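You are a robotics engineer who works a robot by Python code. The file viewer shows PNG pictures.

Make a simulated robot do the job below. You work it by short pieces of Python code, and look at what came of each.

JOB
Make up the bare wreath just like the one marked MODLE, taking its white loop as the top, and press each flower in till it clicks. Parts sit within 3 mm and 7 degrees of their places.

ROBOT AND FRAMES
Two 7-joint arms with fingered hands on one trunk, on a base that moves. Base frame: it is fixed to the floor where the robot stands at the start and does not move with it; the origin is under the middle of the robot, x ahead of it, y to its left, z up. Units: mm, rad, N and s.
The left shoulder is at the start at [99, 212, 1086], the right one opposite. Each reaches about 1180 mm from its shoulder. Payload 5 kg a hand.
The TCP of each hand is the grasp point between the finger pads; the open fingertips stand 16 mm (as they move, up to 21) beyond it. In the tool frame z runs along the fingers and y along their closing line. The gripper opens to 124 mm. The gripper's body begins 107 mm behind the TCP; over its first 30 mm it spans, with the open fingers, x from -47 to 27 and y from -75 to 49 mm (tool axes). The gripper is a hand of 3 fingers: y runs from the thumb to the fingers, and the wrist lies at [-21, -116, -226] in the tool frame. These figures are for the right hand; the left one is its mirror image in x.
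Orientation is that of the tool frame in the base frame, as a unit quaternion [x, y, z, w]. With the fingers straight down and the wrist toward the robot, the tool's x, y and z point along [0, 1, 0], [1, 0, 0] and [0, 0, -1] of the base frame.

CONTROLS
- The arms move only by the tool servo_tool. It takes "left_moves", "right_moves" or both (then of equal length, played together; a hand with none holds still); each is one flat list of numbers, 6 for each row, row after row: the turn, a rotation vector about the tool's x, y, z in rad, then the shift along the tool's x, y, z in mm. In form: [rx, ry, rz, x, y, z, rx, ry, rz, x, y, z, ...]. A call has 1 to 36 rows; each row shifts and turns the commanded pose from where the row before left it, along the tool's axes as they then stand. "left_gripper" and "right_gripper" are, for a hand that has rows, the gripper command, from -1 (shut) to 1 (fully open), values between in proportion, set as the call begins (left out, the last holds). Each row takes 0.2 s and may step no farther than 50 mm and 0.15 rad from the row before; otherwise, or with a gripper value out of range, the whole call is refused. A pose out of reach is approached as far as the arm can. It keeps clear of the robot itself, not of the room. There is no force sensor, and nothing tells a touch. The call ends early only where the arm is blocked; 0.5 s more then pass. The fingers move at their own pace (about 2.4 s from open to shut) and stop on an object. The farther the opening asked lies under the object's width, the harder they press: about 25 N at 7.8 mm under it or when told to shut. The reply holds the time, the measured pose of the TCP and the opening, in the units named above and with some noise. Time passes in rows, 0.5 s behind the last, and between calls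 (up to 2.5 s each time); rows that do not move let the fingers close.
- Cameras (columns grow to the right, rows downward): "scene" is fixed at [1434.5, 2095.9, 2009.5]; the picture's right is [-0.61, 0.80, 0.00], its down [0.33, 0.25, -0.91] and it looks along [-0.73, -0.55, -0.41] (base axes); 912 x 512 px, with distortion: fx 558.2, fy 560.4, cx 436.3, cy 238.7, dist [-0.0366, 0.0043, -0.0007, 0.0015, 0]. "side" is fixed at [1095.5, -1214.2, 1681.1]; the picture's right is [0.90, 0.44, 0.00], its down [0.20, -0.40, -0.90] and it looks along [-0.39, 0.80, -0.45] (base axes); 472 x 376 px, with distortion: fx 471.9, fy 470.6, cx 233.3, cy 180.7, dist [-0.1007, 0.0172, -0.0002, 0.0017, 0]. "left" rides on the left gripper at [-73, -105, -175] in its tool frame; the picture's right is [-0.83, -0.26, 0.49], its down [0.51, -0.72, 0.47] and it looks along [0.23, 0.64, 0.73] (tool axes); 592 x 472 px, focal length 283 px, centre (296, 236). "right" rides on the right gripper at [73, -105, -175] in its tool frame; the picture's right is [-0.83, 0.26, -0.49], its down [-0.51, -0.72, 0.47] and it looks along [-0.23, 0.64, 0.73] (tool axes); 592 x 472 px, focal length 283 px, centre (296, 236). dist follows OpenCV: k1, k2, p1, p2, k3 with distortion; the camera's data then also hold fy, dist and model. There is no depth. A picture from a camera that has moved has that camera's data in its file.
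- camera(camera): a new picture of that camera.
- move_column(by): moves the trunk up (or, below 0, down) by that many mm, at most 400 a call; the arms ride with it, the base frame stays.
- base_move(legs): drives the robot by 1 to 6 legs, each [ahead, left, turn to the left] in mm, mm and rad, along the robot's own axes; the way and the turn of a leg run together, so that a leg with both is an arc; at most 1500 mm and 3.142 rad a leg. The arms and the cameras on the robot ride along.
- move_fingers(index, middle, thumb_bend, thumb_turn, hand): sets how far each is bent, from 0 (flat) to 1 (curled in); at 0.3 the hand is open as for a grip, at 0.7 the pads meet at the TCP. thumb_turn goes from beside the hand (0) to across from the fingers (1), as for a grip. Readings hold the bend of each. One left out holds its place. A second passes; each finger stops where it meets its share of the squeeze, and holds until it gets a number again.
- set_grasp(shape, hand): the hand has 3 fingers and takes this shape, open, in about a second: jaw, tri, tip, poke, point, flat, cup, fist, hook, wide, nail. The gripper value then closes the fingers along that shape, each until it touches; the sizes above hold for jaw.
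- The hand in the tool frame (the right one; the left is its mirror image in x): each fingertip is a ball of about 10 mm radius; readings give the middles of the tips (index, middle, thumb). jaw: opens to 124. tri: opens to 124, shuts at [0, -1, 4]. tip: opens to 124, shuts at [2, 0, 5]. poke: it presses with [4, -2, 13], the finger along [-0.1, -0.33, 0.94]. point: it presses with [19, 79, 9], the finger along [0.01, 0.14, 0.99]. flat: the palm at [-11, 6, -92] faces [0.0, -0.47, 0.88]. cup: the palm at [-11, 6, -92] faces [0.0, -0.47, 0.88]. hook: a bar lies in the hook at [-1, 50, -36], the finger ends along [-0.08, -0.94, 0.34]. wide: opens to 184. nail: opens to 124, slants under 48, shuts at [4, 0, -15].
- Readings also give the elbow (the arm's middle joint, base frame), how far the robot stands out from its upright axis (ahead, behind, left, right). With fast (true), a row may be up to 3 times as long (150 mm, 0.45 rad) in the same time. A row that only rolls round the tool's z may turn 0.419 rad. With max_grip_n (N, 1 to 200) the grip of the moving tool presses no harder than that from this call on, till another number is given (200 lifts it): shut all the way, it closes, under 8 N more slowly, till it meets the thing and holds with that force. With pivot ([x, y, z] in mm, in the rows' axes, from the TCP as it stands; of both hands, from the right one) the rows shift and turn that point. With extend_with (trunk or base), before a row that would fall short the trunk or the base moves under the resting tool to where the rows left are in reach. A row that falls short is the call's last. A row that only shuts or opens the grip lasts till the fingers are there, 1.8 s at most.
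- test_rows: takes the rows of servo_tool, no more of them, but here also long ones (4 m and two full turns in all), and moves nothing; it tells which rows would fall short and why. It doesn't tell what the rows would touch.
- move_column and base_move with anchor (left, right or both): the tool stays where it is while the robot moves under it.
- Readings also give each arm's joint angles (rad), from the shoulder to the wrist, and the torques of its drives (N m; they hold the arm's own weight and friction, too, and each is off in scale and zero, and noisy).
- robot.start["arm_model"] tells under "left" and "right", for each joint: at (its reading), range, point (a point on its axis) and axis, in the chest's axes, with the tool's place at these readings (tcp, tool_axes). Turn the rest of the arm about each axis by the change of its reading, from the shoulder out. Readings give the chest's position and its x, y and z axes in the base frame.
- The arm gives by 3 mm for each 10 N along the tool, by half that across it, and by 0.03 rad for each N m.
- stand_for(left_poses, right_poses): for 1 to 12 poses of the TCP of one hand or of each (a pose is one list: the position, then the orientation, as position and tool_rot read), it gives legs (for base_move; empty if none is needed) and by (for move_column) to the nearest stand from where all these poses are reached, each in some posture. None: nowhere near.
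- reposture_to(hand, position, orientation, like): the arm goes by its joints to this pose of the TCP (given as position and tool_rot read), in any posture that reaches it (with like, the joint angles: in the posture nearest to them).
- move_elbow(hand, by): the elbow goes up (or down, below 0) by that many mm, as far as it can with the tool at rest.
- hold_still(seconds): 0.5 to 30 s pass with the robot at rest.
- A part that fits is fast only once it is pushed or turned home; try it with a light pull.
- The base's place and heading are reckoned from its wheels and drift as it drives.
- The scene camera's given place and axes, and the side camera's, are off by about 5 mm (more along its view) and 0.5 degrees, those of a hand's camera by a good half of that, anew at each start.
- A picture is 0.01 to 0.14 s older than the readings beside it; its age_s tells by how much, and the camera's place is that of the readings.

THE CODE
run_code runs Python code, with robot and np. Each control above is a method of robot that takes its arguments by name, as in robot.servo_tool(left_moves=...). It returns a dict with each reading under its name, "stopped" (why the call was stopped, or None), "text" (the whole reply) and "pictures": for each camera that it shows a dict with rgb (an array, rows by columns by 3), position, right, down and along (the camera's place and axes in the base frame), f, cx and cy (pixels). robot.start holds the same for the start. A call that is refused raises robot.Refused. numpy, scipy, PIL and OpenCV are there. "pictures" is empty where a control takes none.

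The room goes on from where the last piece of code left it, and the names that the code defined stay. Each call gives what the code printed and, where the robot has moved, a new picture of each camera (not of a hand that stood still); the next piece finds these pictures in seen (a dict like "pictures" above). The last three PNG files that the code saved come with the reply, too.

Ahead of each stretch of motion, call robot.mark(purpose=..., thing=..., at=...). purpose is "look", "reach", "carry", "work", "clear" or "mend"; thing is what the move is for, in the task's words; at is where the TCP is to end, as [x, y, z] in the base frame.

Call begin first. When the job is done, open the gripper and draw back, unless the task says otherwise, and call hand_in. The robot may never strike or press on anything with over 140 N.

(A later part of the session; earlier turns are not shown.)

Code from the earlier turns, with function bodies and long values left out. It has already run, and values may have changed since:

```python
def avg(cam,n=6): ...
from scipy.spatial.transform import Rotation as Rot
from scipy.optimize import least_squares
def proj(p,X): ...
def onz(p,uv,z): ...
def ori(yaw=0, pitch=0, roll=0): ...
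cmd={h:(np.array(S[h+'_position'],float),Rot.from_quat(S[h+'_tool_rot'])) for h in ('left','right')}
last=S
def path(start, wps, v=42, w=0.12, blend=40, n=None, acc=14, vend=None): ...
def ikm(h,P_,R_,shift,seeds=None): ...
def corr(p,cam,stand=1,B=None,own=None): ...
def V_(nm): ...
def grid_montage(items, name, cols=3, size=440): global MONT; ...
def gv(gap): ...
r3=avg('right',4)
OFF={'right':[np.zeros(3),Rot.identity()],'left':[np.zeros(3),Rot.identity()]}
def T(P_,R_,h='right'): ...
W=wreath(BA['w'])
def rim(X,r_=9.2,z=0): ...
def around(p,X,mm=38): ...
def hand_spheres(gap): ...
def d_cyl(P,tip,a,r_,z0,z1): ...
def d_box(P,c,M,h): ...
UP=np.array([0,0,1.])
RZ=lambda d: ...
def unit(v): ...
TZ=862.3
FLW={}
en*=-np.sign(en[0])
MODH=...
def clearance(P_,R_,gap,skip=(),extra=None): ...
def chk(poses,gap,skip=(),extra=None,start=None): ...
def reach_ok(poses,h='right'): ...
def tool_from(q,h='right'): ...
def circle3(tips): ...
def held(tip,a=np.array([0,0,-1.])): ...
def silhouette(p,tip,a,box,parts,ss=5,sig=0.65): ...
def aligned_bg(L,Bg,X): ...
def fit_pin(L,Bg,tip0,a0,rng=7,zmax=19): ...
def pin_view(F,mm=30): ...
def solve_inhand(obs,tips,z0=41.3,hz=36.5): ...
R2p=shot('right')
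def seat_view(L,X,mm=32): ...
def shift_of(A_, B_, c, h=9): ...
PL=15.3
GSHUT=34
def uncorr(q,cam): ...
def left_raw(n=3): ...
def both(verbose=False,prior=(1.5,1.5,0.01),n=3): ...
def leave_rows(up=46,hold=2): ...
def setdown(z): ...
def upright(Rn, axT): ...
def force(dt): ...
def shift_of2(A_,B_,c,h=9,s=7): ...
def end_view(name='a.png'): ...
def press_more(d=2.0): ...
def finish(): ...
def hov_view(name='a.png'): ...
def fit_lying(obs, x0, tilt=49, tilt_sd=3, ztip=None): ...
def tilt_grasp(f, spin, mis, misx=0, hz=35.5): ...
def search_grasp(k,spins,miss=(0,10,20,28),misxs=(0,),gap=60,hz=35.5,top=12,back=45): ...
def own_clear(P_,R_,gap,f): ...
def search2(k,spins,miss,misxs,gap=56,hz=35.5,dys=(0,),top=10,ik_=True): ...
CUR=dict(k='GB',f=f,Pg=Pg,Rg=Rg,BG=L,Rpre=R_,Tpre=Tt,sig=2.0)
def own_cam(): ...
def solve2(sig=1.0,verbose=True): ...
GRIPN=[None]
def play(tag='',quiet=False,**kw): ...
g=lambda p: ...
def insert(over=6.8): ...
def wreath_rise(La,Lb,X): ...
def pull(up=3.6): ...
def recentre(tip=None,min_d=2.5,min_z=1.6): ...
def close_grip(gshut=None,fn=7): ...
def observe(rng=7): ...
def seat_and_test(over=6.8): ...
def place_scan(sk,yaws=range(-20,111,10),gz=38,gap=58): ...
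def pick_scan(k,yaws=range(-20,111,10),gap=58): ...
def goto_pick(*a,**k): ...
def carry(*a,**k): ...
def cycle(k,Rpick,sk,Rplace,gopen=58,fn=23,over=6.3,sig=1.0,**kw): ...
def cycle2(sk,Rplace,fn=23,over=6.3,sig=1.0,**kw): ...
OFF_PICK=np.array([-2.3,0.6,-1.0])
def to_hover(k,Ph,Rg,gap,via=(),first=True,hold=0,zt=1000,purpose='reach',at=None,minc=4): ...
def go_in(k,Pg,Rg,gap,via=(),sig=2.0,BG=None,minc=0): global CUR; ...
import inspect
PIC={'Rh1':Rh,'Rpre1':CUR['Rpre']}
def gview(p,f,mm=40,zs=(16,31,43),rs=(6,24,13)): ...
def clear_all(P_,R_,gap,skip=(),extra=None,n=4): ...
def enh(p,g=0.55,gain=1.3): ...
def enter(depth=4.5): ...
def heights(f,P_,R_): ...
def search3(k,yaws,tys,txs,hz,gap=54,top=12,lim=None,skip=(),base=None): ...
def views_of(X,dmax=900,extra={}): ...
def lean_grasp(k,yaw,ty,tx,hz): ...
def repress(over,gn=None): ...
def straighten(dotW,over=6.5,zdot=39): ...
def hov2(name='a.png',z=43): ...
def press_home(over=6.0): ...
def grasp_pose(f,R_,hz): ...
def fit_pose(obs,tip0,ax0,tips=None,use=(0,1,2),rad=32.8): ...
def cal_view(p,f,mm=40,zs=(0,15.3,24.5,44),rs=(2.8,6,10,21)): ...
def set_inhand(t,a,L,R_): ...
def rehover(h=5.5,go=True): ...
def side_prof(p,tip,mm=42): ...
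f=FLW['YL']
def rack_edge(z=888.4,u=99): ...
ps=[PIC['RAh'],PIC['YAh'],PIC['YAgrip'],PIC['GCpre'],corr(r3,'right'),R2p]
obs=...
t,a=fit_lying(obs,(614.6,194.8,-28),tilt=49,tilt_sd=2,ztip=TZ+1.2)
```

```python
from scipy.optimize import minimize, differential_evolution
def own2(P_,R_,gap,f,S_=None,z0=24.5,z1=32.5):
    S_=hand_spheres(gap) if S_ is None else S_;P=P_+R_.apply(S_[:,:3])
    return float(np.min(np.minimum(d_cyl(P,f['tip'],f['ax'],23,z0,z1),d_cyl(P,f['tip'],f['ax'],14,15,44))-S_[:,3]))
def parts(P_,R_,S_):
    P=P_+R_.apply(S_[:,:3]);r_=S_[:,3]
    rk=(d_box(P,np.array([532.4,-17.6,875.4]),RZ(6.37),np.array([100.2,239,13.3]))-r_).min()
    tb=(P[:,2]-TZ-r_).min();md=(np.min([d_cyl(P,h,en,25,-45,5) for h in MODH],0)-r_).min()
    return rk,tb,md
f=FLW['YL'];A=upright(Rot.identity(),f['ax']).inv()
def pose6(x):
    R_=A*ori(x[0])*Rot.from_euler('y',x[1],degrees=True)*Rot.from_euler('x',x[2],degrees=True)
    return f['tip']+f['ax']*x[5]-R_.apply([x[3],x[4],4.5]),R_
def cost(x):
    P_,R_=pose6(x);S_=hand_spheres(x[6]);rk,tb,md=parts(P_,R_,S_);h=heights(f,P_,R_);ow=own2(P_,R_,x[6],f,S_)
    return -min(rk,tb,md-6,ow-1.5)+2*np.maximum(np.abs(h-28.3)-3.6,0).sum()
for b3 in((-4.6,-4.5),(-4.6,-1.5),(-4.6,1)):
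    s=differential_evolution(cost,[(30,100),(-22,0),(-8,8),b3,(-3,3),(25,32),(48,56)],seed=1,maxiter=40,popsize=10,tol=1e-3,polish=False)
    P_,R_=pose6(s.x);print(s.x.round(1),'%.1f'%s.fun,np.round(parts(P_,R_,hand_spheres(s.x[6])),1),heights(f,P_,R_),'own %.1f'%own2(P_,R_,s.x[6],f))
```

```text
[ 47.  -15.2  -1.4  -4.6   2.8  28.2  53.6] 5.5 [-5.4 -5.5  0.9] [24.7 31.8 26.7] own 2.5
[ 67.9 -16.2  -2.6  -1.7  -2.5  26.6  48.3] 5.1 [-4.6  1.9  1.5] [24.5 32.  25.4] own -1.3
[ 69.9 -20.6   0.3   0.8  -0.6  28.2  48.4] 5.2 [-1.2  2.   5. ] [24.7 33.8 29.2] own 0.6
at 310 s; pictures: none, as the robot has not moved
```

```python
def pinch_pose(f,s,tilt,hz,c=(3.0,1.8,4.5),skew=0):
    # closing line: horizontal one (to the left of the lean) turned up by s; tool leans by tilt toward the flower's lean
    a=f['ax'];h=unit(np.cross(UP,a));u=np.cross(a,h)
    if u[2]<0: u=-u
    y=h*np.cos(np.radians(s))+u*np.sin(np.radians(s))
    zu=unit(UP-y*y[2]);side=unit(a-zu*(a@zu));z=-(zu*np.cos(np.radians(tilt))+side*np.sin(np.radians(tilt)))
    R_=Rot.from_matrix(np.c_[np.cross(y,z),y,z])*Rot.from_euler('z',skew,degrees=True)
    return f['tip']+a*hz-R_.apply(c),R_
f=FLW['YL']
for s in (6,9,12):
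    for tl in (15,22,29):
        P_,R_=pinch_pose(f,s,tl,28.3,c=(2,1.8,4.5));S_=hand_spheres(54)
        print(s,tl,np.round(parts(P_,R_,S_),1),'mismatch %.0f'%np.degrees(np.arccos(-R_.apply([0,0,1])@f['ax'])),'own %.1f'%own2(P_,R_,54,f))
Pg,Rg=pinch_pose(f,9,24,28.3,c=(2,1.8,4.5))
Ph=Pg+UP*62+np.array([6,0,0.])
print(clear_all(Ph,Rg,124))
via=[(np.array([600,270,988.]),Rg)]
pre,top=leave_rows(max(985-cmd['right'][0][2],40),2);st=pre[-1]
pr=pre+path(st,[top]+via+[T(Ph,Rg)],blend=30,acc=24,vend=12)
c=chk(pr[len(pre):],60,start=st);print(len(pr),c,reach_ok(pr))
```

```text
6 15 [-2.   5.7 42.4] mismatch 37 own 2.5
6 22 [-2.  5. 26.] mismatch 30 own 2.6
6 29 [-2.   3.1 10. ] mismatch 23 own 2.6
9 15 [-0.8  4.1 42.5] mismatch 36 own 2.5
9 22 [-0.8  3.8 26. ] mismatch 29 own 2.6
9 29 [-0.8  3.6  6.9] mismatch 22 own 2.6
12 15 [ 0.5  2.5 42.5] mismatch 36 own 2.5
12 22 [ 0.5  2.3 25.7] mismatch 29 own 2.6
12 29 [0.5 2.  2.2] mismatch 22 own 2.6
[(30.8, 'model'), (35.1, 'rack'), (50.4, 'YL'), (51.1, 'bar')]
18 (30.4, 'YL', 13) True
at 310 s; pictures: scene, side
```

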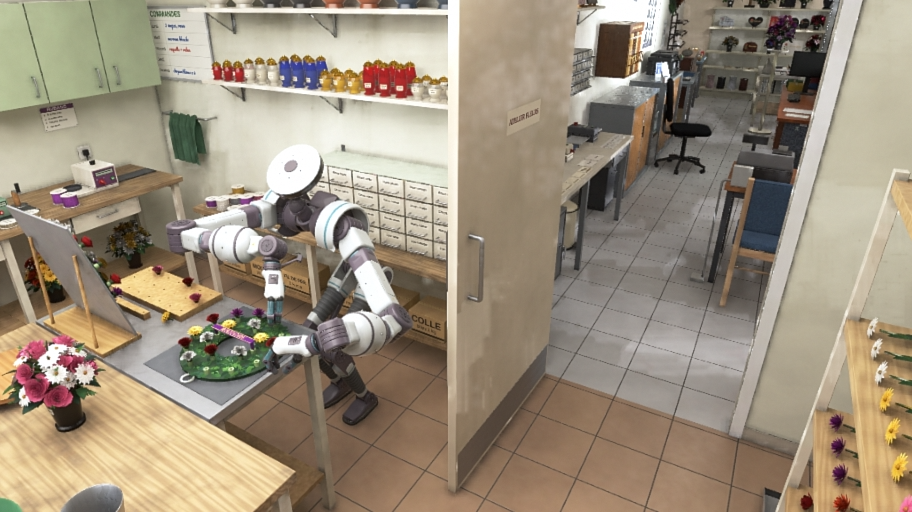

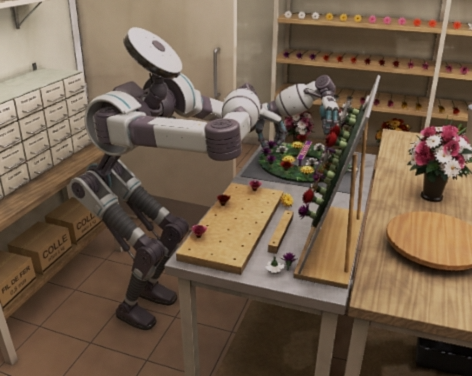

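```python
Pg,Rg=pinch_pose(f,12,24,28.3,c=(2,1.8,4.5))
Ph=Pg+UP*66+np.array([6,0,0.]);via=[(np.array([600,270,988.]),Rg)]
finish()
res=to_hover('YL',Ph,Rg,62,via=via,hold=2,zt=985,at=Pg)
if res:
    r=robot.set_grasp(shape='tip',hand='right');last.update({k:v for k,v in r.items() if k!='pictures'})
    print(r['right_fingertips'],r['right_finger_gap'],[ (k,r[k]) for k in r if 'bend' in k])
    c0=cmd['right'];P2=Pg+UP*40+np.array([4,0,0.])
    pr=path(c0,[T(P2,Rg)],v=5,acc=3,vend=3,n=6);print(len(pr))
    r=play('nearer',right=pr,right_gripper=gv(54));print(r['right_fingertips'])
    Lh,Rh=both(n=5)
    grid_montage([cal_view(enh(Rh,.7,1.15),f,40,zs=(0,15.3,28.5,39),rs=(2.8,6,23,2.5))+(proj(Rh,rack_edge(888.7,100.2)),),around(Lh,P2+UP*40,110)],'a.png',cols=2,size=600)
```

```text
YL rows 18 leave (31.8, 'I5', 2) clear (17.7, 'O7', 0) True flower px [[254.0, 337.0], [283.0, 337.0]]
right at [644.7 181.1 949.8] err [ 0.   0.2 -0.8] rot err(base,deg) [0.41, -0.1, 0.11] gap 62.1 t 315.9 stopped None
[340.2, -205.8, 999.1] [1.929, 0.717, -1.035, 1.424, 2.087, -1.414, -0.492]
 wreath [578.9 550.2] 6.75 moved [ 0.5 -0.3]
[[1.1, 70.1, 3.2], [-13.0, -2.0, -51.2], [0.1, -71.0, 2.9]] 112.3 [('left_bend', [0.67, 0.67, 0.68, 1.0]), ('right_bend', [0.31, 0.9, 0.33, 0.97])]
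7
right at [643.  180.2 924.4] err [ 0.3 -0.7 -0.2] rot err(base,deg) [0.13, -0.16, -0.08] gap 55.6 t 319.1 stopped None
[[0.1, 35.9, 4.5], [-13.2, -3.4, -55.5], [-0.1, -38.1, 2.9]]
 wreath [578.1 550. ] 6.66 moved [-0.8 -0.2]
at 319 s; pictures: scene, right, side, a.png
```

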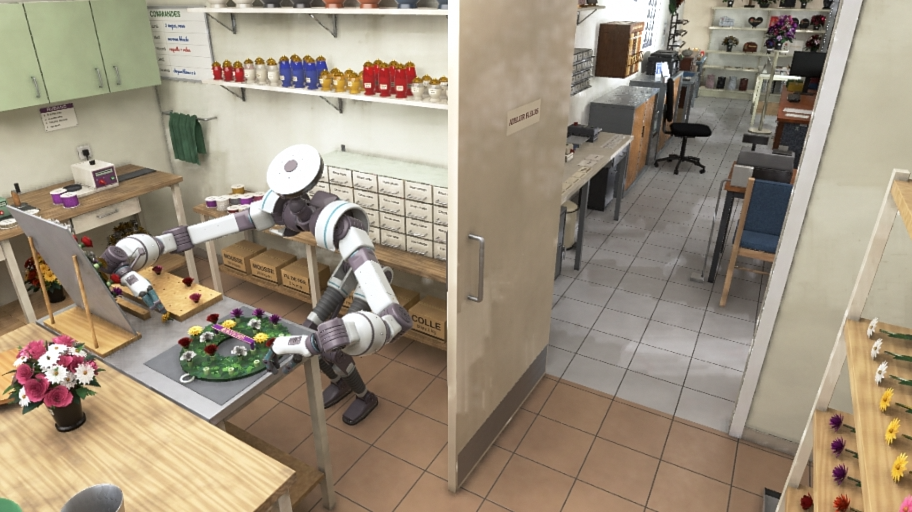

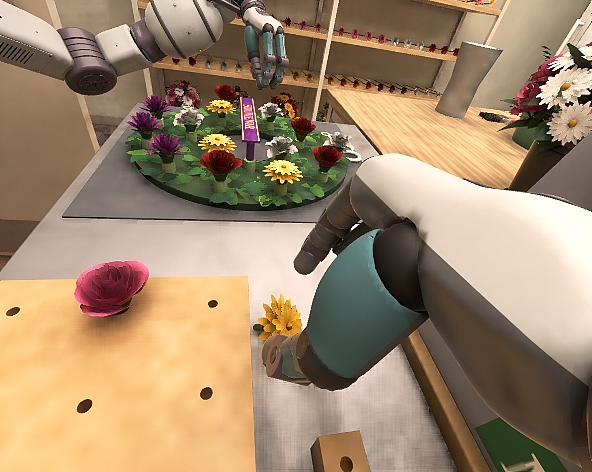

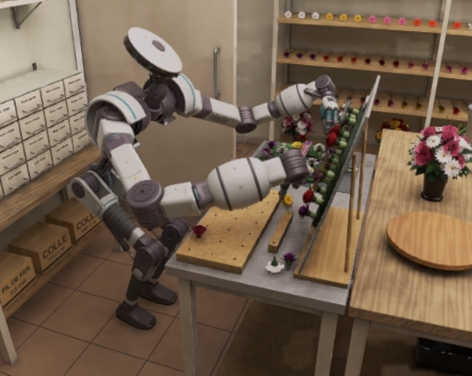

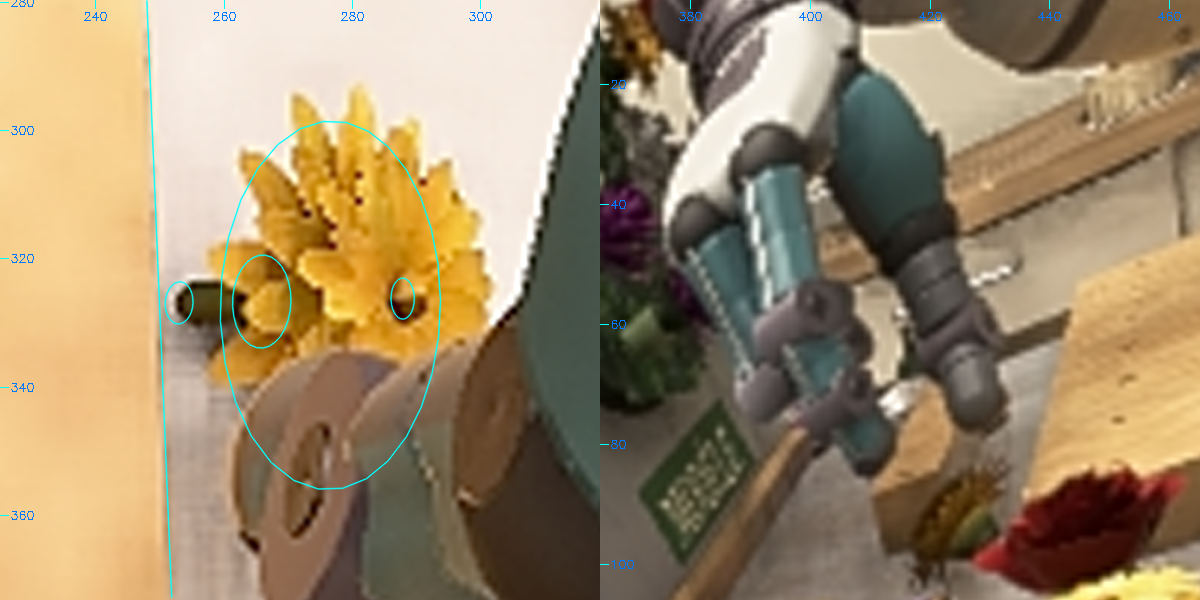

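```python
PIC['YLh']=Rh
obs2=obs+[(Rh,(288,327.2),38.5,.6),(Rh,(254.8,327),2.5,.6)]
t,a=fit_lying(obs2,(614.6,194.8,-28),tilt=49,tilt_sd=2,ztip=TZ+1.2);FLW['YL'].update(tip=t,ax=a);f=FLW['YL']
for uv in((249,300),(249.6,325),(250.6,360)): print('rack edge',RZ(6.37).T@(onz(Rh,uv,888.7)-[532.4,-17.6,0]))
SHAPE=['tip']
_hs_jaw=hand_spheres
def hand_spheres(gap):
    if SHAPE[0]=='jaw': return _hs_jaw(gap)
    t=gap/2+10;out=[]
    def chain(pts):
        for (a,ra),(b,rb) in zip(pts[:-1],pts[1:]):
            a=np.array(a,float);b=np.array(b,float);n=max(int(np.linalg.norm(b-a)/7),1)
            for f in np.arange(n+1)/n: out.append(np.r_[a+(b-a)*f,ra+(rb-ra)*f])
    chain([((0.5,t-1.5,4.6),9.5),((2,t+12-0.12*(t-20),-13),11.5),((4,42.5+.65*(t-20),-44),14),((8,37,-97),14)])
    chain([((-19,37,-97),14),((-18,37,-40),14),((-15,10,-32),12),((-13,-3,-54),10)])
    chain([((0,-t,3.4),11.5),((0,-33-.72*(t-22),-22),13),((0,-45-.4*(t-22),-62),16),((0,-42,-105),25)])
    chain([((-8,12,-122),32),((-12,-30,-155),36),((-18,-70,-190),38),((-21,-116,-226),52)])
    out.append(np.array([73,-105,-175,25.]))
    return np.array(out)
def pinch2(f,thumbW,hz,tilt,th=(0,-38.1,3.1),ix=(0.4,36,4.5)):
    C=f['tip']+f['ax']*hz;y=unit(C-thumbW);zu=unit(UP-y*y[2]);side=unit(np.cross(y,zu));side*=np.sign(side@f['ax'])
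    z=-(zu*np.cos(np.radians(tilt))+side*np.sin(np.radians(tilt)));R_=Rot.from_matrix(np.c_[np.cross(y,z),y,z])
    d=unit(np.array(ix)-th);R_=R_*Rot.from_rotvec(np.cross(d,[0,1,0]))
    return thumbW-R_.apply(th),R_
for tw in([627.6,147.5,875.0],[627.0,147.8,875.0],[626.5,148,874.6]):
    P_,R_=pinch2(f,np.array(tw),30.0,23);S_=hand_spheres(56)
    tp=P_+R_.apply([[0,-34,3.2],[.4,32,4.5]]);v=tp-f['tip']
    print(tw,np.round(parts(P_,R_,S_),1),'own',[round(own2(P_+UP*z,R_,56,f),1) for z in(0,3,6,10,15,20)],'heights',v@f['ax'],'centre in tool',R_.inv().apply(f['tip']+30*f['ax']-P_),np.degrees((R_*Rg.inv()).magnitude()))
```

```text
tip [614.1 193.6 863.5] az -24.2 tilt 52.5 sd [0.3 0.5] [1.2 0.9] head [640.2 181.9 885.4] res [-0.5 -0.4 -0.4 -0.3 -0.4  0.5 -0.4  0.3  0.1 -0.2  0.2  0.4  0.3  0.1  0.3 -0.2  0.7  1.8  0.3  0.  -0.7 -0.9  0.3 -0.1  1.8]
rack edge [100.4 211.9 888.7]
rack edge [100.  187.7 888.7]
rack edge [ 99.7 159.2 888.7]
[627.6, 147.5, 875.0] [ 1.2  0.9 14.8] own [3.2, 2.7, 2.5, 2.9, 4.2, 6.3] heights [31.5 28.5] centre in tool [ 0.2 -0.3  3.8] 3.7104940484782256
[627.0, 147.8, 875.0] [ 0.6  0.9 17.8] own [3.1, 2.6, 2.3, 2.6, 3.9, 6.0] heights [31.  28.9] centre in tool [ 0.2 -0.4  3.8] 2.928326005951836
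[626.5, 148, 874.6] [ 0.1  0.6 20.6] own [3.1, 2.6, 2.3, 2.4, 3.6, 5.6] heights [30.5 29.5] centre in tool [ 0.2 -0.4  3.8] 2.878156998787097
at 319 s; pictures: none, as the robot has not moved
```

```python
def go_in2(k,Pg,Rg,gap,via=(),sig=2.0,BG=None,minc=-1.5,v=20,wgt=0.7,z=(24.5,32.5),grip=None):
    global CUR
    f=FLW[k];Tt=tool_from(Rh);OFF['right'][0]=wgt*(Tt[0]-cmd['right'][0])+(1-wgt)*OFF_PICK*0.6
    pr=path(cmd['right'],[T(*w) for w in via]+[T(Pg,Rg)],v=v,acc=8,vend=4,blend=8)
    c=chk(pr,gap,skip=(k,));oc=[round(own2(*p,gap,f,z0=z[0],z1=z[1]),1) for p in pr];print(len(pr),c,oc,'offset',OFF['right'][0])
    if c[0]<minc or min(oc)<0.5: return False
    t0=np.array(last['right_joint torques'])
    r=play('at '+k,quiet=True,right=pr,**({} if grip is None else dict(right_gripper=gv(grip))));L,R_=both(n=4);Tt=tool_from(R_)
    CUR=dict(k=k,f=f,Pg=Pg,Rg=Rg,BG=BG or L,Rpre=R_,Lpre=L,Tpre=Tt,sig=sig)
    print('off',Tt[0]-Pg,'rot',np.degrees((Tt[1]*Rg.inv()).as_rotvec()),'finger heights',(Tt[0]+Tt[1].apply(r['right_fingertips'])-f['tip'])@f['ax'],r['right_fingertips'],'dtorque',np.array(r['right_joint torques'])-t0)
    return True
Pg,Rg=pinch2(f,np.array([626.8,147.9,875.2]),29.6,23)
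ok=go_in2('YL',Pg,Rg,56,via=[(Pg+np.array([1.0,0,24]),Rg)])
if ok:
    grid_montage([cal_view(enh(CUR['Rpre'],.7,1.15),f,45,zs=(0,15.3,28.5,39),rs=(2.8,6,23,2.5)),around(enh(CUR['Lpre']),Pg,60)],'a.png',cols=2,size=600)
```

```text
5 (1.3, 'rack', 4) [15.5, 6.3, 2.5, 2.1, 2.6] offset [-0.9 -0.1 -0.6]
 wreath [577.9 549.9] 6.67 moved [-0.1 -0. ]
off [ 0.8  0.7 -0.6] rot [-0.1 -0.1  0.1] finger heights [28.2 88.2 31.4] [[0.1, 35.9, 4.5], [-13.2, -3.4, -55.5], [-0.1, -38.1, 2.9]] dtorque [-1.1 -0.5 -0.   0.9 -0.1 -0.  -0.1]
at 321 s; pictures: scene, right, side, a.png
```

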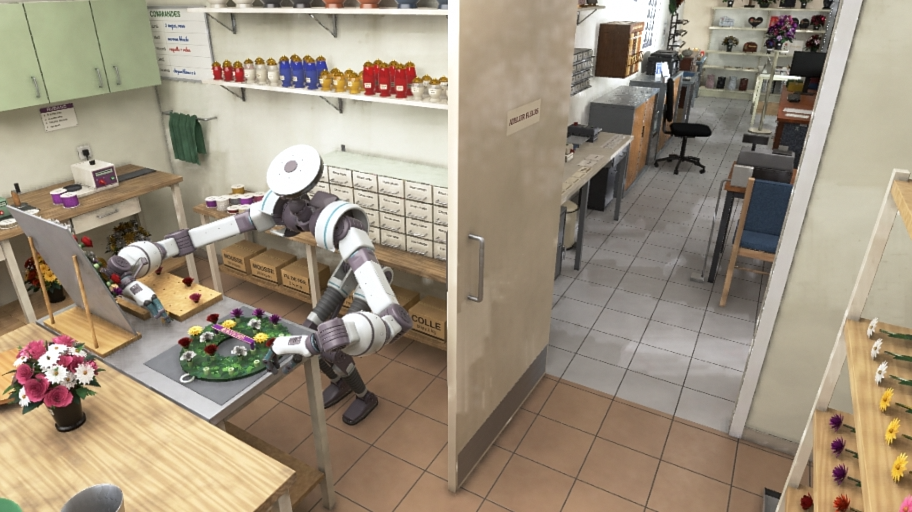

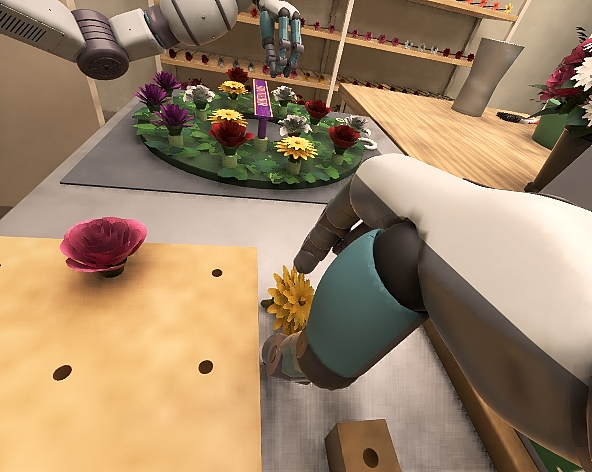

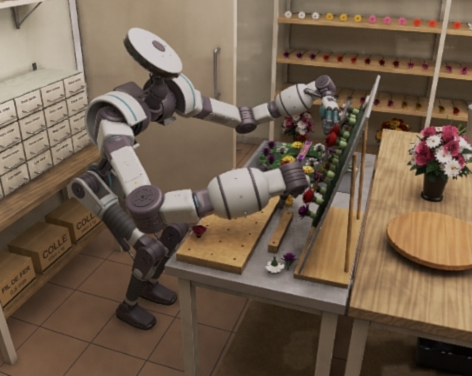

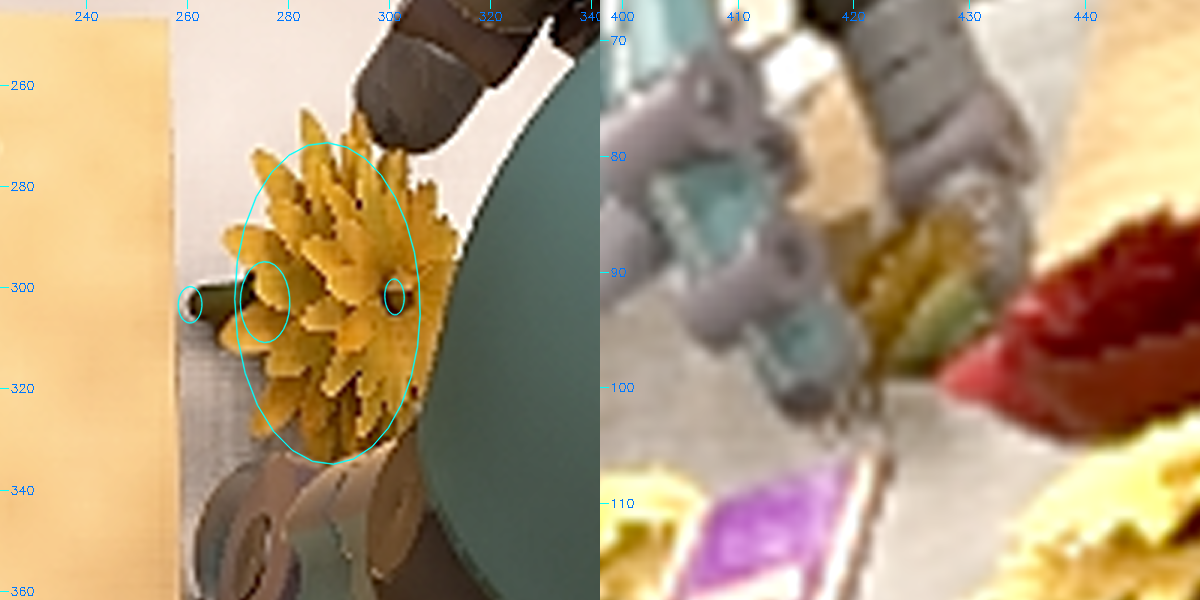

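```python
print(GSHUT)
c0=cmd['right']
r=play('pinch',quiet=True,right=[(c0[0]+[-0.9,0,0.1],c0[1])],right_gripper=gv(GSHUT),max_grip_n=10)
r=play('pinch',quiet=True,right=[cmd['right']]*2) if r['right_finger_gap']>50 else r
L,R_=both(n=4);Tt=tool_from(R_);f=CUR['f']
CUR.update(Tg=Tt,tip0=Tt[1].inv().apply(f['tip']-Tt[0]),ax0=Tt[1].inv().apply(f['ax']),Rgrip=R_,Lgrip=L,obs=[])
tp=np.array(r['right_fingertips']);print(r['right_finger_gap'],tp,'heights',(tp-CUR['tip0'])@CUR['ax0'],'shift',shift_of2(CUR['Rpre'],R_,(288,302),14),r['time_s'])
grid_montage([cal_view(enh(p,.7,1.15),f,45,zs=(0,15.3,28.5,39),rs=(2.8,6,23,2.5)) for p in(CUR['Rpre'],R_)],'a.png',cols=2,size=560)
```

```text
34
 wreath [578.  549.9] 6.69 moved [0.1 0. ]
48.2 [[  0.2  33.1   5.1]
 [-13.   -5.  -63.6]
 [  0.3 -34.1   2.9]] heights [27.1 94.7 30.5] shift [ 1.5 -2. ] 321.7
at 322 s; pictures: scene, right, side, a.png
```

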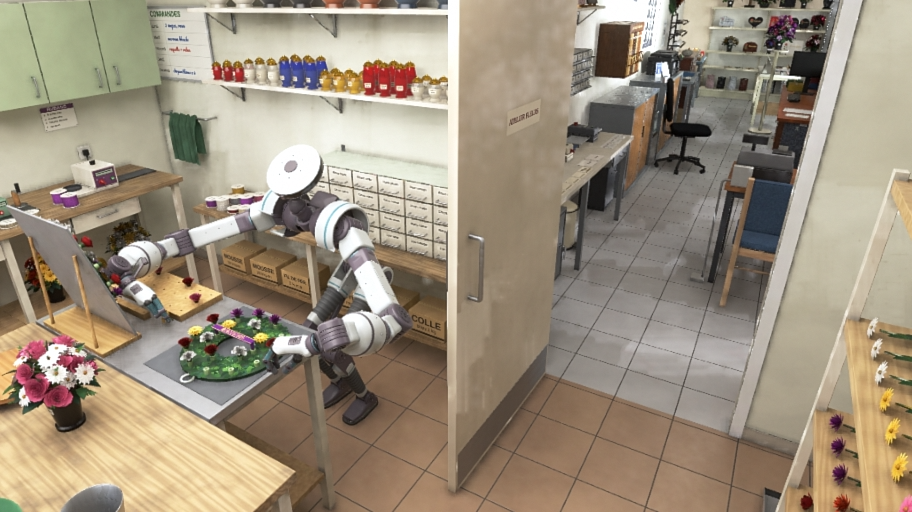

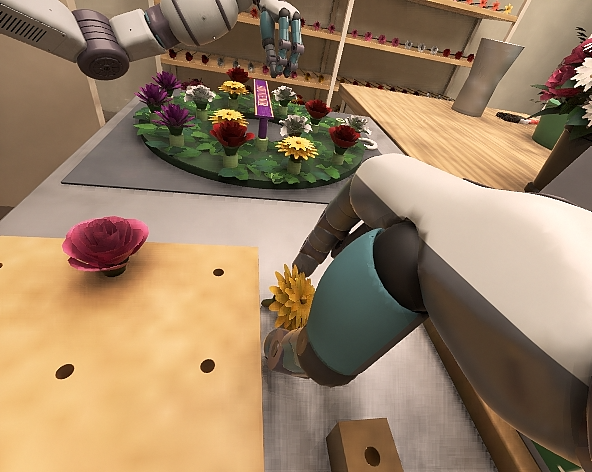

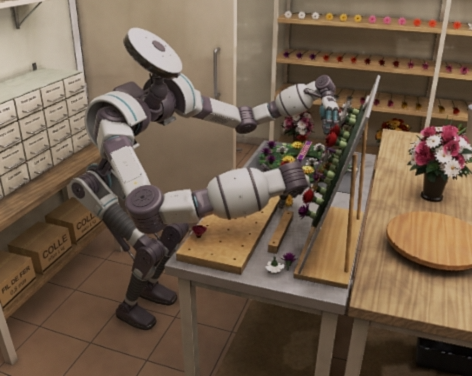

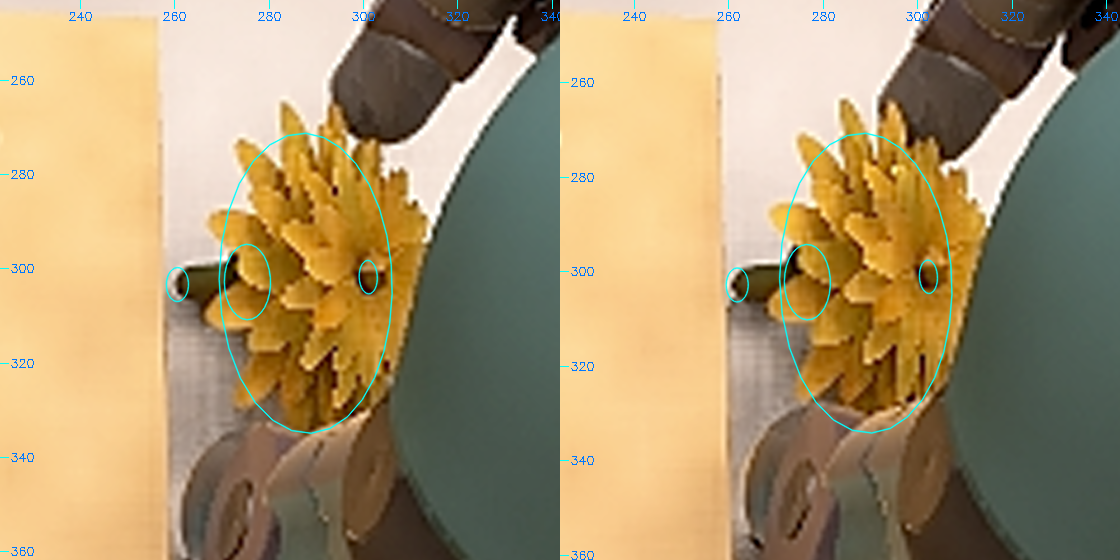

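```python
r=robot.camera(camera='right');print([k for k in r]);print(r.get('right_finger_gap'),r.get('right_fingertips'),r.get('time_s'))
R2_=avg('right',4);print(shift_of2(CUR['Rgrip'],R2_,(288,302),14))
grid_montage([(enh(p,.7,1.15),(290,302),50) for p in(CUR['Rgrip'],R2_)],'a.png',cols=2,size=500)
```

```text
['stopped', 'text', 'taken', 'pictures']
None None None
[-0.  0.]
at 322 s; pictures: a.png
```

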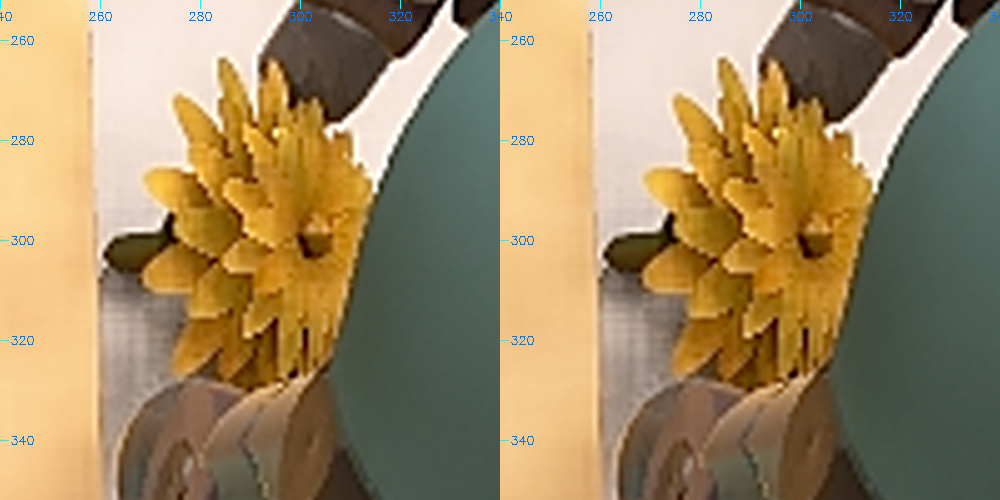

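```python
c0=cmd['right']
robot.mark(purpose='carry',thing='yellow flower',at=(W['O10']+UP*40).tolist())
r=play('lift',right=[(c0[0]+np.array([0.04*z,0.03*z,z]),c0[1]) for z in (0.7,4,11,22,34)],max_grip_n=14)
Ra1=avg('right',3)
print(r['right_fingertips'],shift_of2(CUR['Rgrip'],Ra1,(290,300),12))
grid_montage([(enh(p,.7,1.15),(290,302),50) for p in(CUR['Rgrip'],Ra1)],'a.png',cols=2,size=500)
```

```text
right at [638.5 183.8 919.1] err [ 0.  -0.7 -0.6] rot err(base,deg) [0.06, -0.08, -0.17] gap 46.4 t 323.2 stopped None
[[0.2, 33.1, 5.1], [-12.8, -2.1, -70.9], [0.3, -34.1, 2.9]] [ 0.2 -0.2]
at 323 s; pictures: scene, right, side, a.png
```

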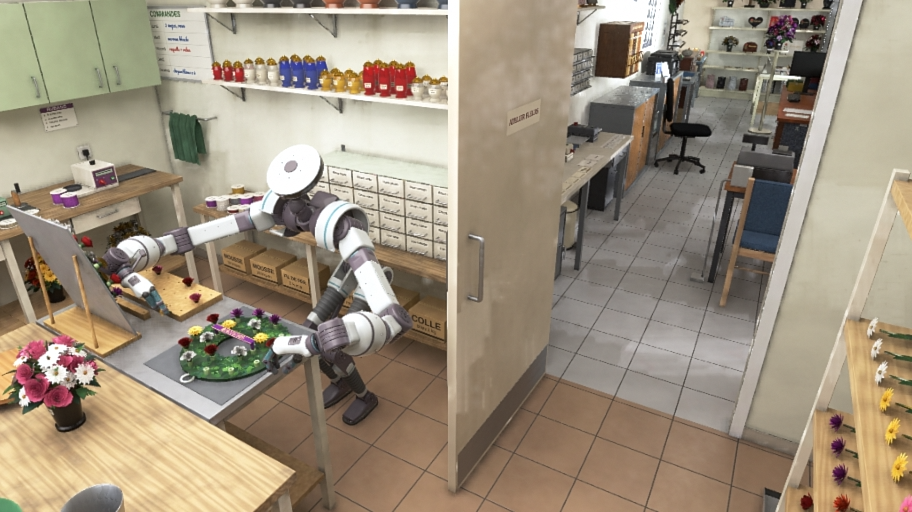

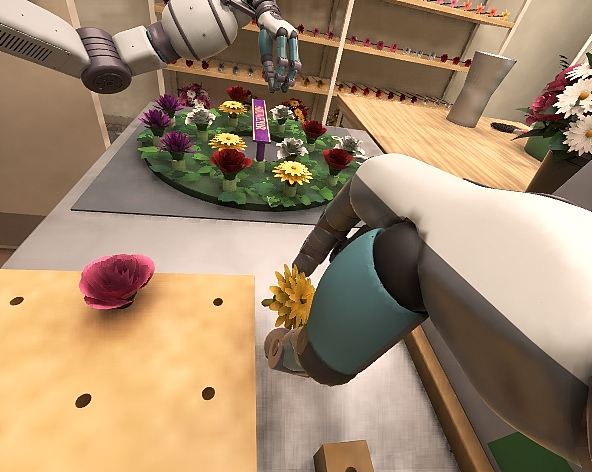

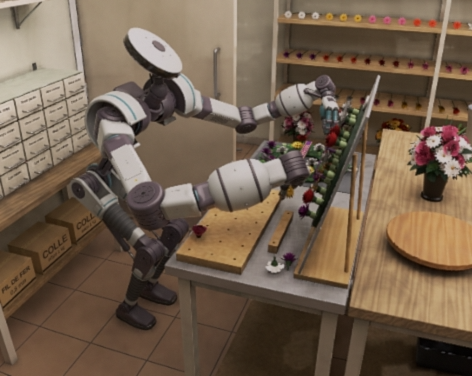

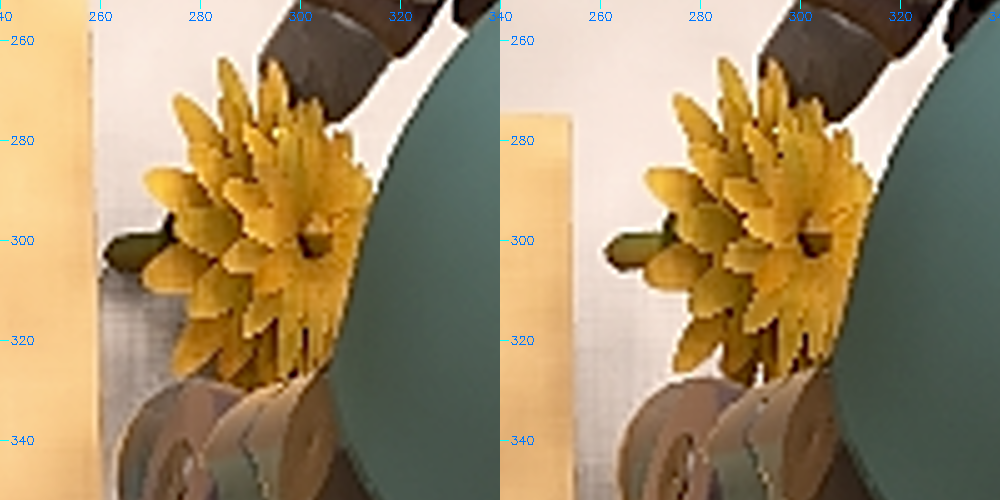

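```python
_solve2_jaw=solve2
def solve2(sig=1.0,verbose=True):
    if SHAPE[0]=='jaw': return _solve2_jaw(sig,verbose)
    tips=(np.array(last['right_fingertips'])+[0,1.5,0])[[0,2]];t0,a0=CUR['tip0'],CUR['ax0'];b1=unit(np.cross(a0,[0,1,0]));b2=np.cross(a0,b1);oc=own_cam()
    def un(x): return x[:3],unit(a0+b1*x[3]+b2*x[4])
    def res(x):
        tip,a=un(x);r_=[]
        for F,(Pt,Rt) in CUR['obs']:
            tw=Pt+Rt.apply(tip);aw=Rt.apply(a);d=np.linalg.norm(tw-F['L']['position'])/450
            r_+=[(tw-F['tip'])@F['e1']/(.3*d+.1),(tw-F['tip'])@F['e2']/(.45*d+.2),np.cross(aw,F['ax'])@F['v']/np.radians(4)]
        for uv,z,s in CUR.get('own',[]): r_+=list((proj(oc,tip+a*z)-uv)/s)
        v=tips-tip;rr=np.linalg.norm(v-np.outer(v@a,a),axis=1)
        return np.r_[r_,(rr[0]-rr[1])/3,(tip-t0)/sig,x[3:5]/np.radians(3*sig)]
    s=least_squares(res,np.r_[t0,0,0]);tip,a=un(s.x);sd=np.sqrt(np.diag(np.linalg.inv(s.jac.T@s.jac)))
    if verbose: print(' in hand: tip',tip,'sd',sd[:3],'axis*57',a*57.3,'cost %.1f'%s.cost)
    CUR['cost']=s.cost
    return tip,a
CUR['own']=[(np.array([264.3,302.2]),2.5,0.7),(np.array([303.2,299.8]),38.5,0.9)];CUR['sig']=1.3;CUR['Rgrip']=Ra1
print(CUR['tip0'],CUR['ax0']*57.3)
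CUR['tipT'],CUR['axT']=solve2(sig=1.3)
for y in range(-30,91,15):
    Rn=upright(ori(y),CUR['axT']);P_=W['O10']-UP*PL-Rn.apply(CUR['tipT']);q,e,pts,mg=ikm('right',P_,Rn,(0,0,0),[last['right_joint angles']])
    print(y,clear_all(P_,Rn,58,skip=('sockets','YL'),n=3),'ik %.1f mg %.2f'%(e,mg))
```

```text
[14.5  0.2 29.1] [-27.1  -1.3 -50.5]
 in hand: tip [14.5  0.5 28.9] sd [0.6 0.7 1.1] axis*57 [-28.4   0.7 -49.8] cost 0.3
-30 [(-45.5, 'left hand'), (21.4, 'O9'), (22.8, 'I8')] ik 101.9 mg 0.02
-15 [(-8.5, 'left hand'), (13.4, 'O9'), (32.3, 'I8')] ik 79.8 mg 0.02
0 [(6.4, 'O9'), (24.6, 'left hand'), (32.6, 'table')] ik 53.9 mg 0.02
15 [(0.6, 'O9'), (25.8, 'left hand'), (32.6, 'table')] ik 25.4 mg 0.02
30 [(0.9, 'O9'), (22.5, 'left hand'), (30.2, 'ribbon')] ik 0.0 mg 0.03
45 [(6.5, 'O9'), (20.6, 'ribbon'), (24.9, 'left hand')] ik 0.0 mg 0.13
60 [(11.2, 'ribbon'), (15.4, 'I8'), (15.8, 'O9')] ik 0.0 mg 0.21
75 [(2.8, 'ribbon'), (6.2, 'I8'), (27.0, 'O9')] ik 0.0 mg 0.29
90 [(-0.7, 'I8'), (0.3, 'ribbon'), (32.6, 'table')] ik 0.0 mg 0.34
at 323 s; pictures: none, as the robot has not moved
```

```python
c0=cmd['right']
ok=carry('O10',ori(56),via=[(c0[0]+np.array([-4,14,62.]),c0[1])],lift=(),hov=6.5)
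print(ok,last['right_fingertips'])
def hov3(name='a.png',zs=(0,15.3,28.5,39),rs=(2.8,6,23,2.5)):
    sk=CUR['sk'];Tt=CUR['Th'];f=dict(tip=Tt[0]+Tt[1].apply(CUR['tipT']),ax=Tt[1].apply(CUR['axT']))
    grid_montage([cal_view(enh(p,.7,1.15),f,38,zs,rs)+(proj(p,rim(W[sk])),) for p in(CUR['Lh'],CUR['Rh'])],name,cols=2,size=600)
if 'Th' in CUR: hov3()
```

```text
O10 rows 18 clear (16.4, 'rack', 0) True
right at [598.4 707.3 932.9] err [-0.2 -0.9  0.8] rot err(base,deg) [0.08, -0.27, -0.0] gap 46.3 t 327.3 stopped None
 gap 46.3 elbow [424.8, 219.6, 1150.2] q [2.349, -0.211, -1.614, 1.377, 0.935, -1.26, 0.579]
 wreath [577.4 550.5] 6.65 moved [-0.6  0.6]
 pin fit [ 0.8  1.1 -2.8] q 0.75 visible 19 head shift px [-0.2 -0.6]
 in hand: tip [14.5 -0.2 27.9] sd [0.4 0.3 0.6] axis*57 [-27.8   0.9 -50.1] cost 1.6
 tip - socket [-1.3 -1.3  8.2] axis*57 [-0.7  0.6 57.3]
True [[0.2, 33.1, 5.1], [-12.8, -2.1, -70.9], [1.1, -34.1, 3.3]]
at 327 s; pictures: scene, right, side, a.png
```

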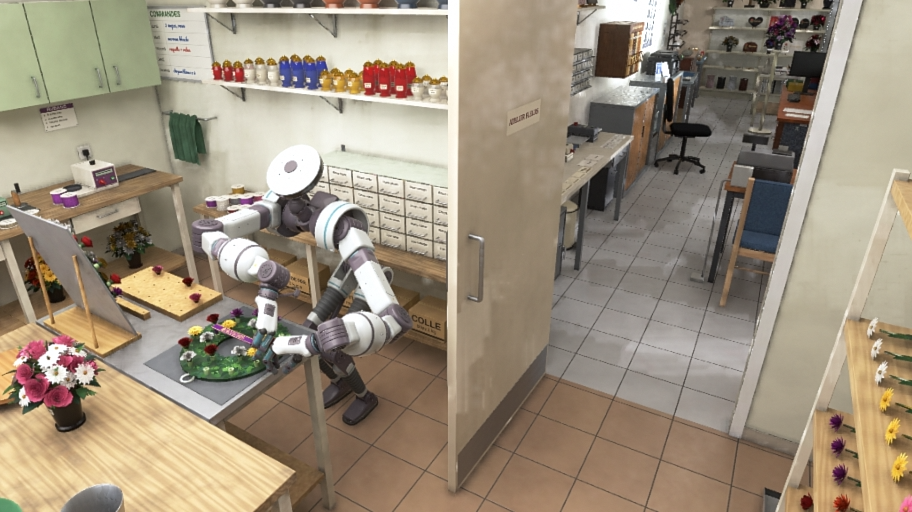

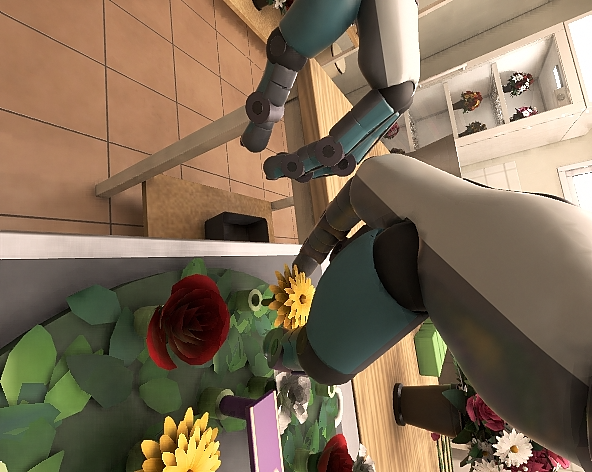

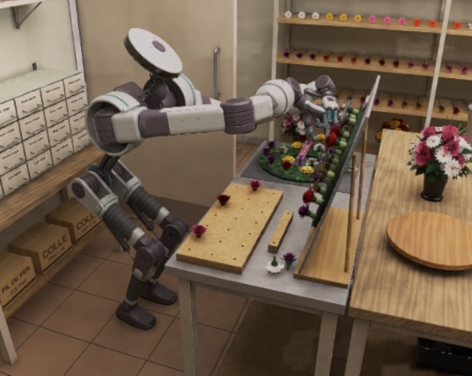

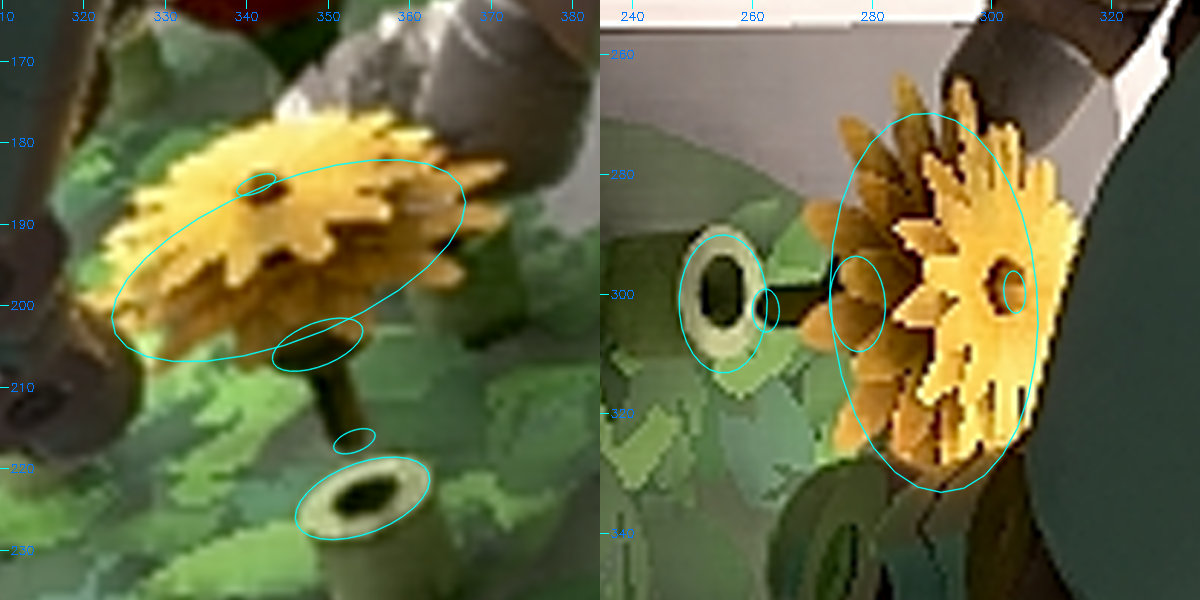

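```python
def rel_fit(sockL,sockR,obs,tip0=None,ax0=None):
    # shift the right picture so that the socket sits where the left picture and the wreath put it
    L,R_=CUR['Lh'],CUR['Rh'];X=W[CUR['sk']];Xl=onz(L,sockL,X[2]);print('socket by left',Xl-X,'by right',onz(R_,sockR,X[2])-X)
    out=[]
    for p,uv in((L,sockL),(R_,sockR)):
        v=unit(X-p['position']);Y=onz(p,uv,X[2]);d=X-Y;d=d-v*(d@v);q=dict(p);q['position']=np.array(p['position'])+d;out.append(q)
    Tt=tool_from(out[1]);t0=Tt[0]+Tt[1].apply(CUR['tipT']);a0=Tt[1].apply(CUR['axT'])
    t,a=fit_pose([(out[0] if c=='L' else out[1],uv,z,s) for c,uv,z,s in obs],t0,a0)
    print('prior tip',t0-X,'axis',a0*57.3,'-> tip',t-X)
    return t,a,out
t,a,(L2_,R2_)=rel_fit((354.6,223.2),(255,299.6),[('L',(352.3,214.5),2.5,.6),('R',(264.3,301.8),2.5,.6),('L',(342.3,185.3),38.5,.7),('R',(303,298.8),38.5,.8)])
```

```text
socket by left [-0.4 -0.6  0. ] by right [-0.4  1.5  0. ]
tip [600.5 706.2 900.4] axis*57 [-1.5  0.4 57.3] sd [0.7 0.5 0.5] [1.4 1. ] res [ 0.5 -0.1  0.5 -0.2 -0.5 -0.  -0.6  0.2]
prior tip [-1.1 -2.8  8.4] axis [-0.7  0.6 57.3] -> tip [-0.2 -2.2  7.6]
at 327 s; pictures: none, as the robot has not moved
```

```python
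R2_['raw']=CUR['Rh'].get('raw')
set_inhand(t,a,CUR['Lh'],R2_)
GRIPN[0]=22
enter(5.0)
CUR['Lh_'],CUR['Rh_']=CUR['Lh'],CUR['Rh']
Tt=CUR['Te'];f=dict(tip=Tt[0]+Tt[1].apply(CUR['tipT']),ax=Tt[1].apply(CUR['axT']));X=W['O10']
grid_montage([around(enh(p,.7,1.15),X+UP*15,34)+(proj(p,rim(X)),proj(p,[X+UP*(38.5+f['tip'][2]-X[2])])) for p in(CUR['Le'],CUR['Re'])],'a.png',cols=2,size=600)
```

```text
wreath [577.9 550.4] 6.59 moved [ 0.5 -0.2]
 entered: tip - socket [ 0.   2.3 -5.4] give -0.4 force [ 0.   0.1 -0.1] slip [0.  0.1]
at 329 s; pictures: scene, right, side, a.png
```

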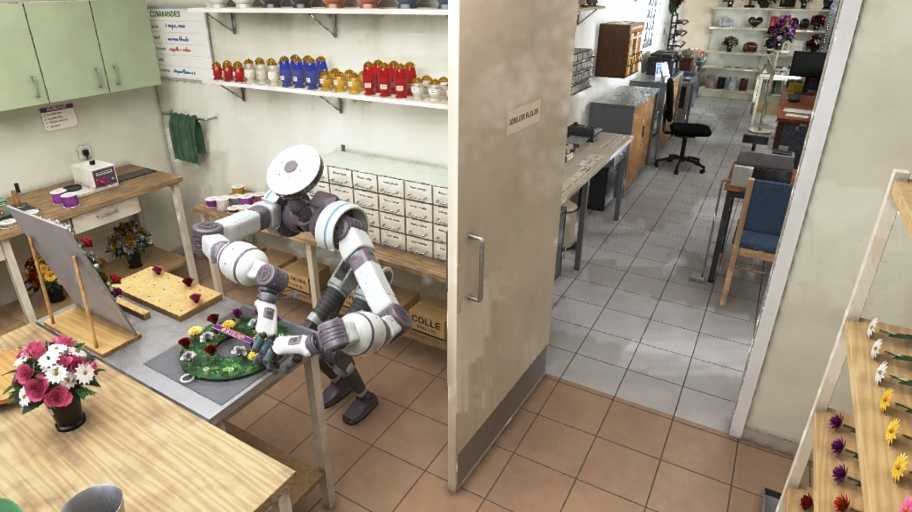

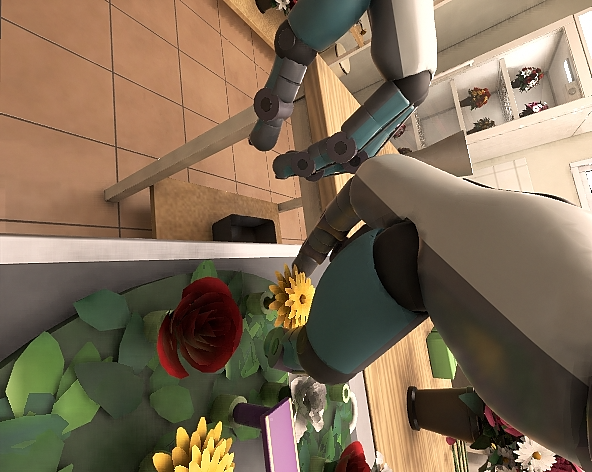

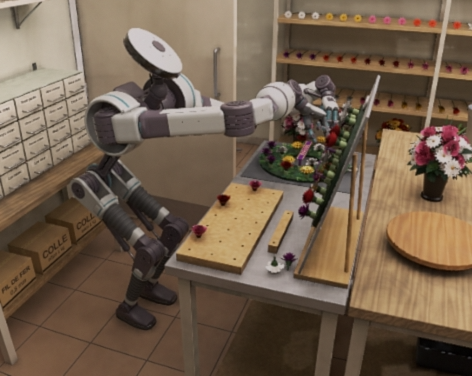

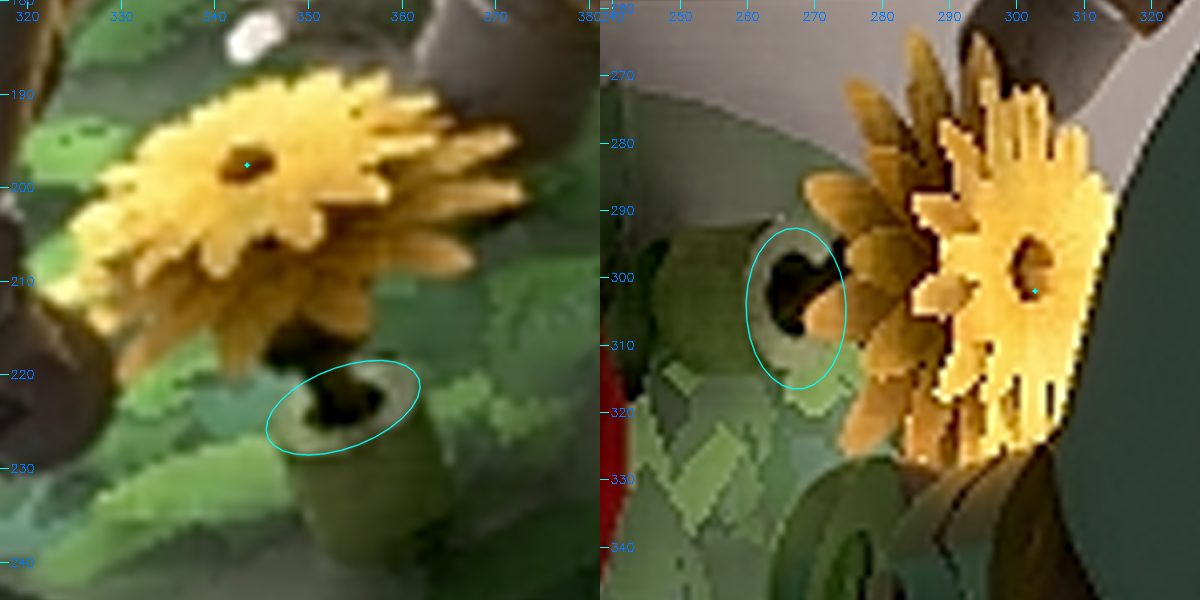

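```python
ok=press_home(5.6)
print(last['right_fingertips'])
X=W['O10']
grid_montage([around(enh(p,.7,1.15),X+UP*12,34)+(proj(p,rim(X)),proj(p,[X+UP*24])) for p in(CUR['Lp'],CUR['Rp'])],'b.png',cols=2,size=500)
```

```text
wreath [578.1 551.2] 6.27 moved [0.2 0.8]
 pressed: tip - socket [ -1.5   1.9 -15.4] give 5.5 force [ 0.1 -2.3 11.2] gap 44.6 slip [2.  0.8]
 pull: flower rose 1.2 mm, wreath beside it rose 1.2 mm own view of wreath moved px [-3.9 -0.1] force [ 1.1  0.2 -5.4]
 wreath near it rose 0.8 (3 patches)
CHECK
[[0.5, 32.1, 5.5], [-12.8, -2.1, -70.9], [1.6, -32.8, 3.7]]
at 331 s; pictures: scene, right, side, a.png, b.png
```

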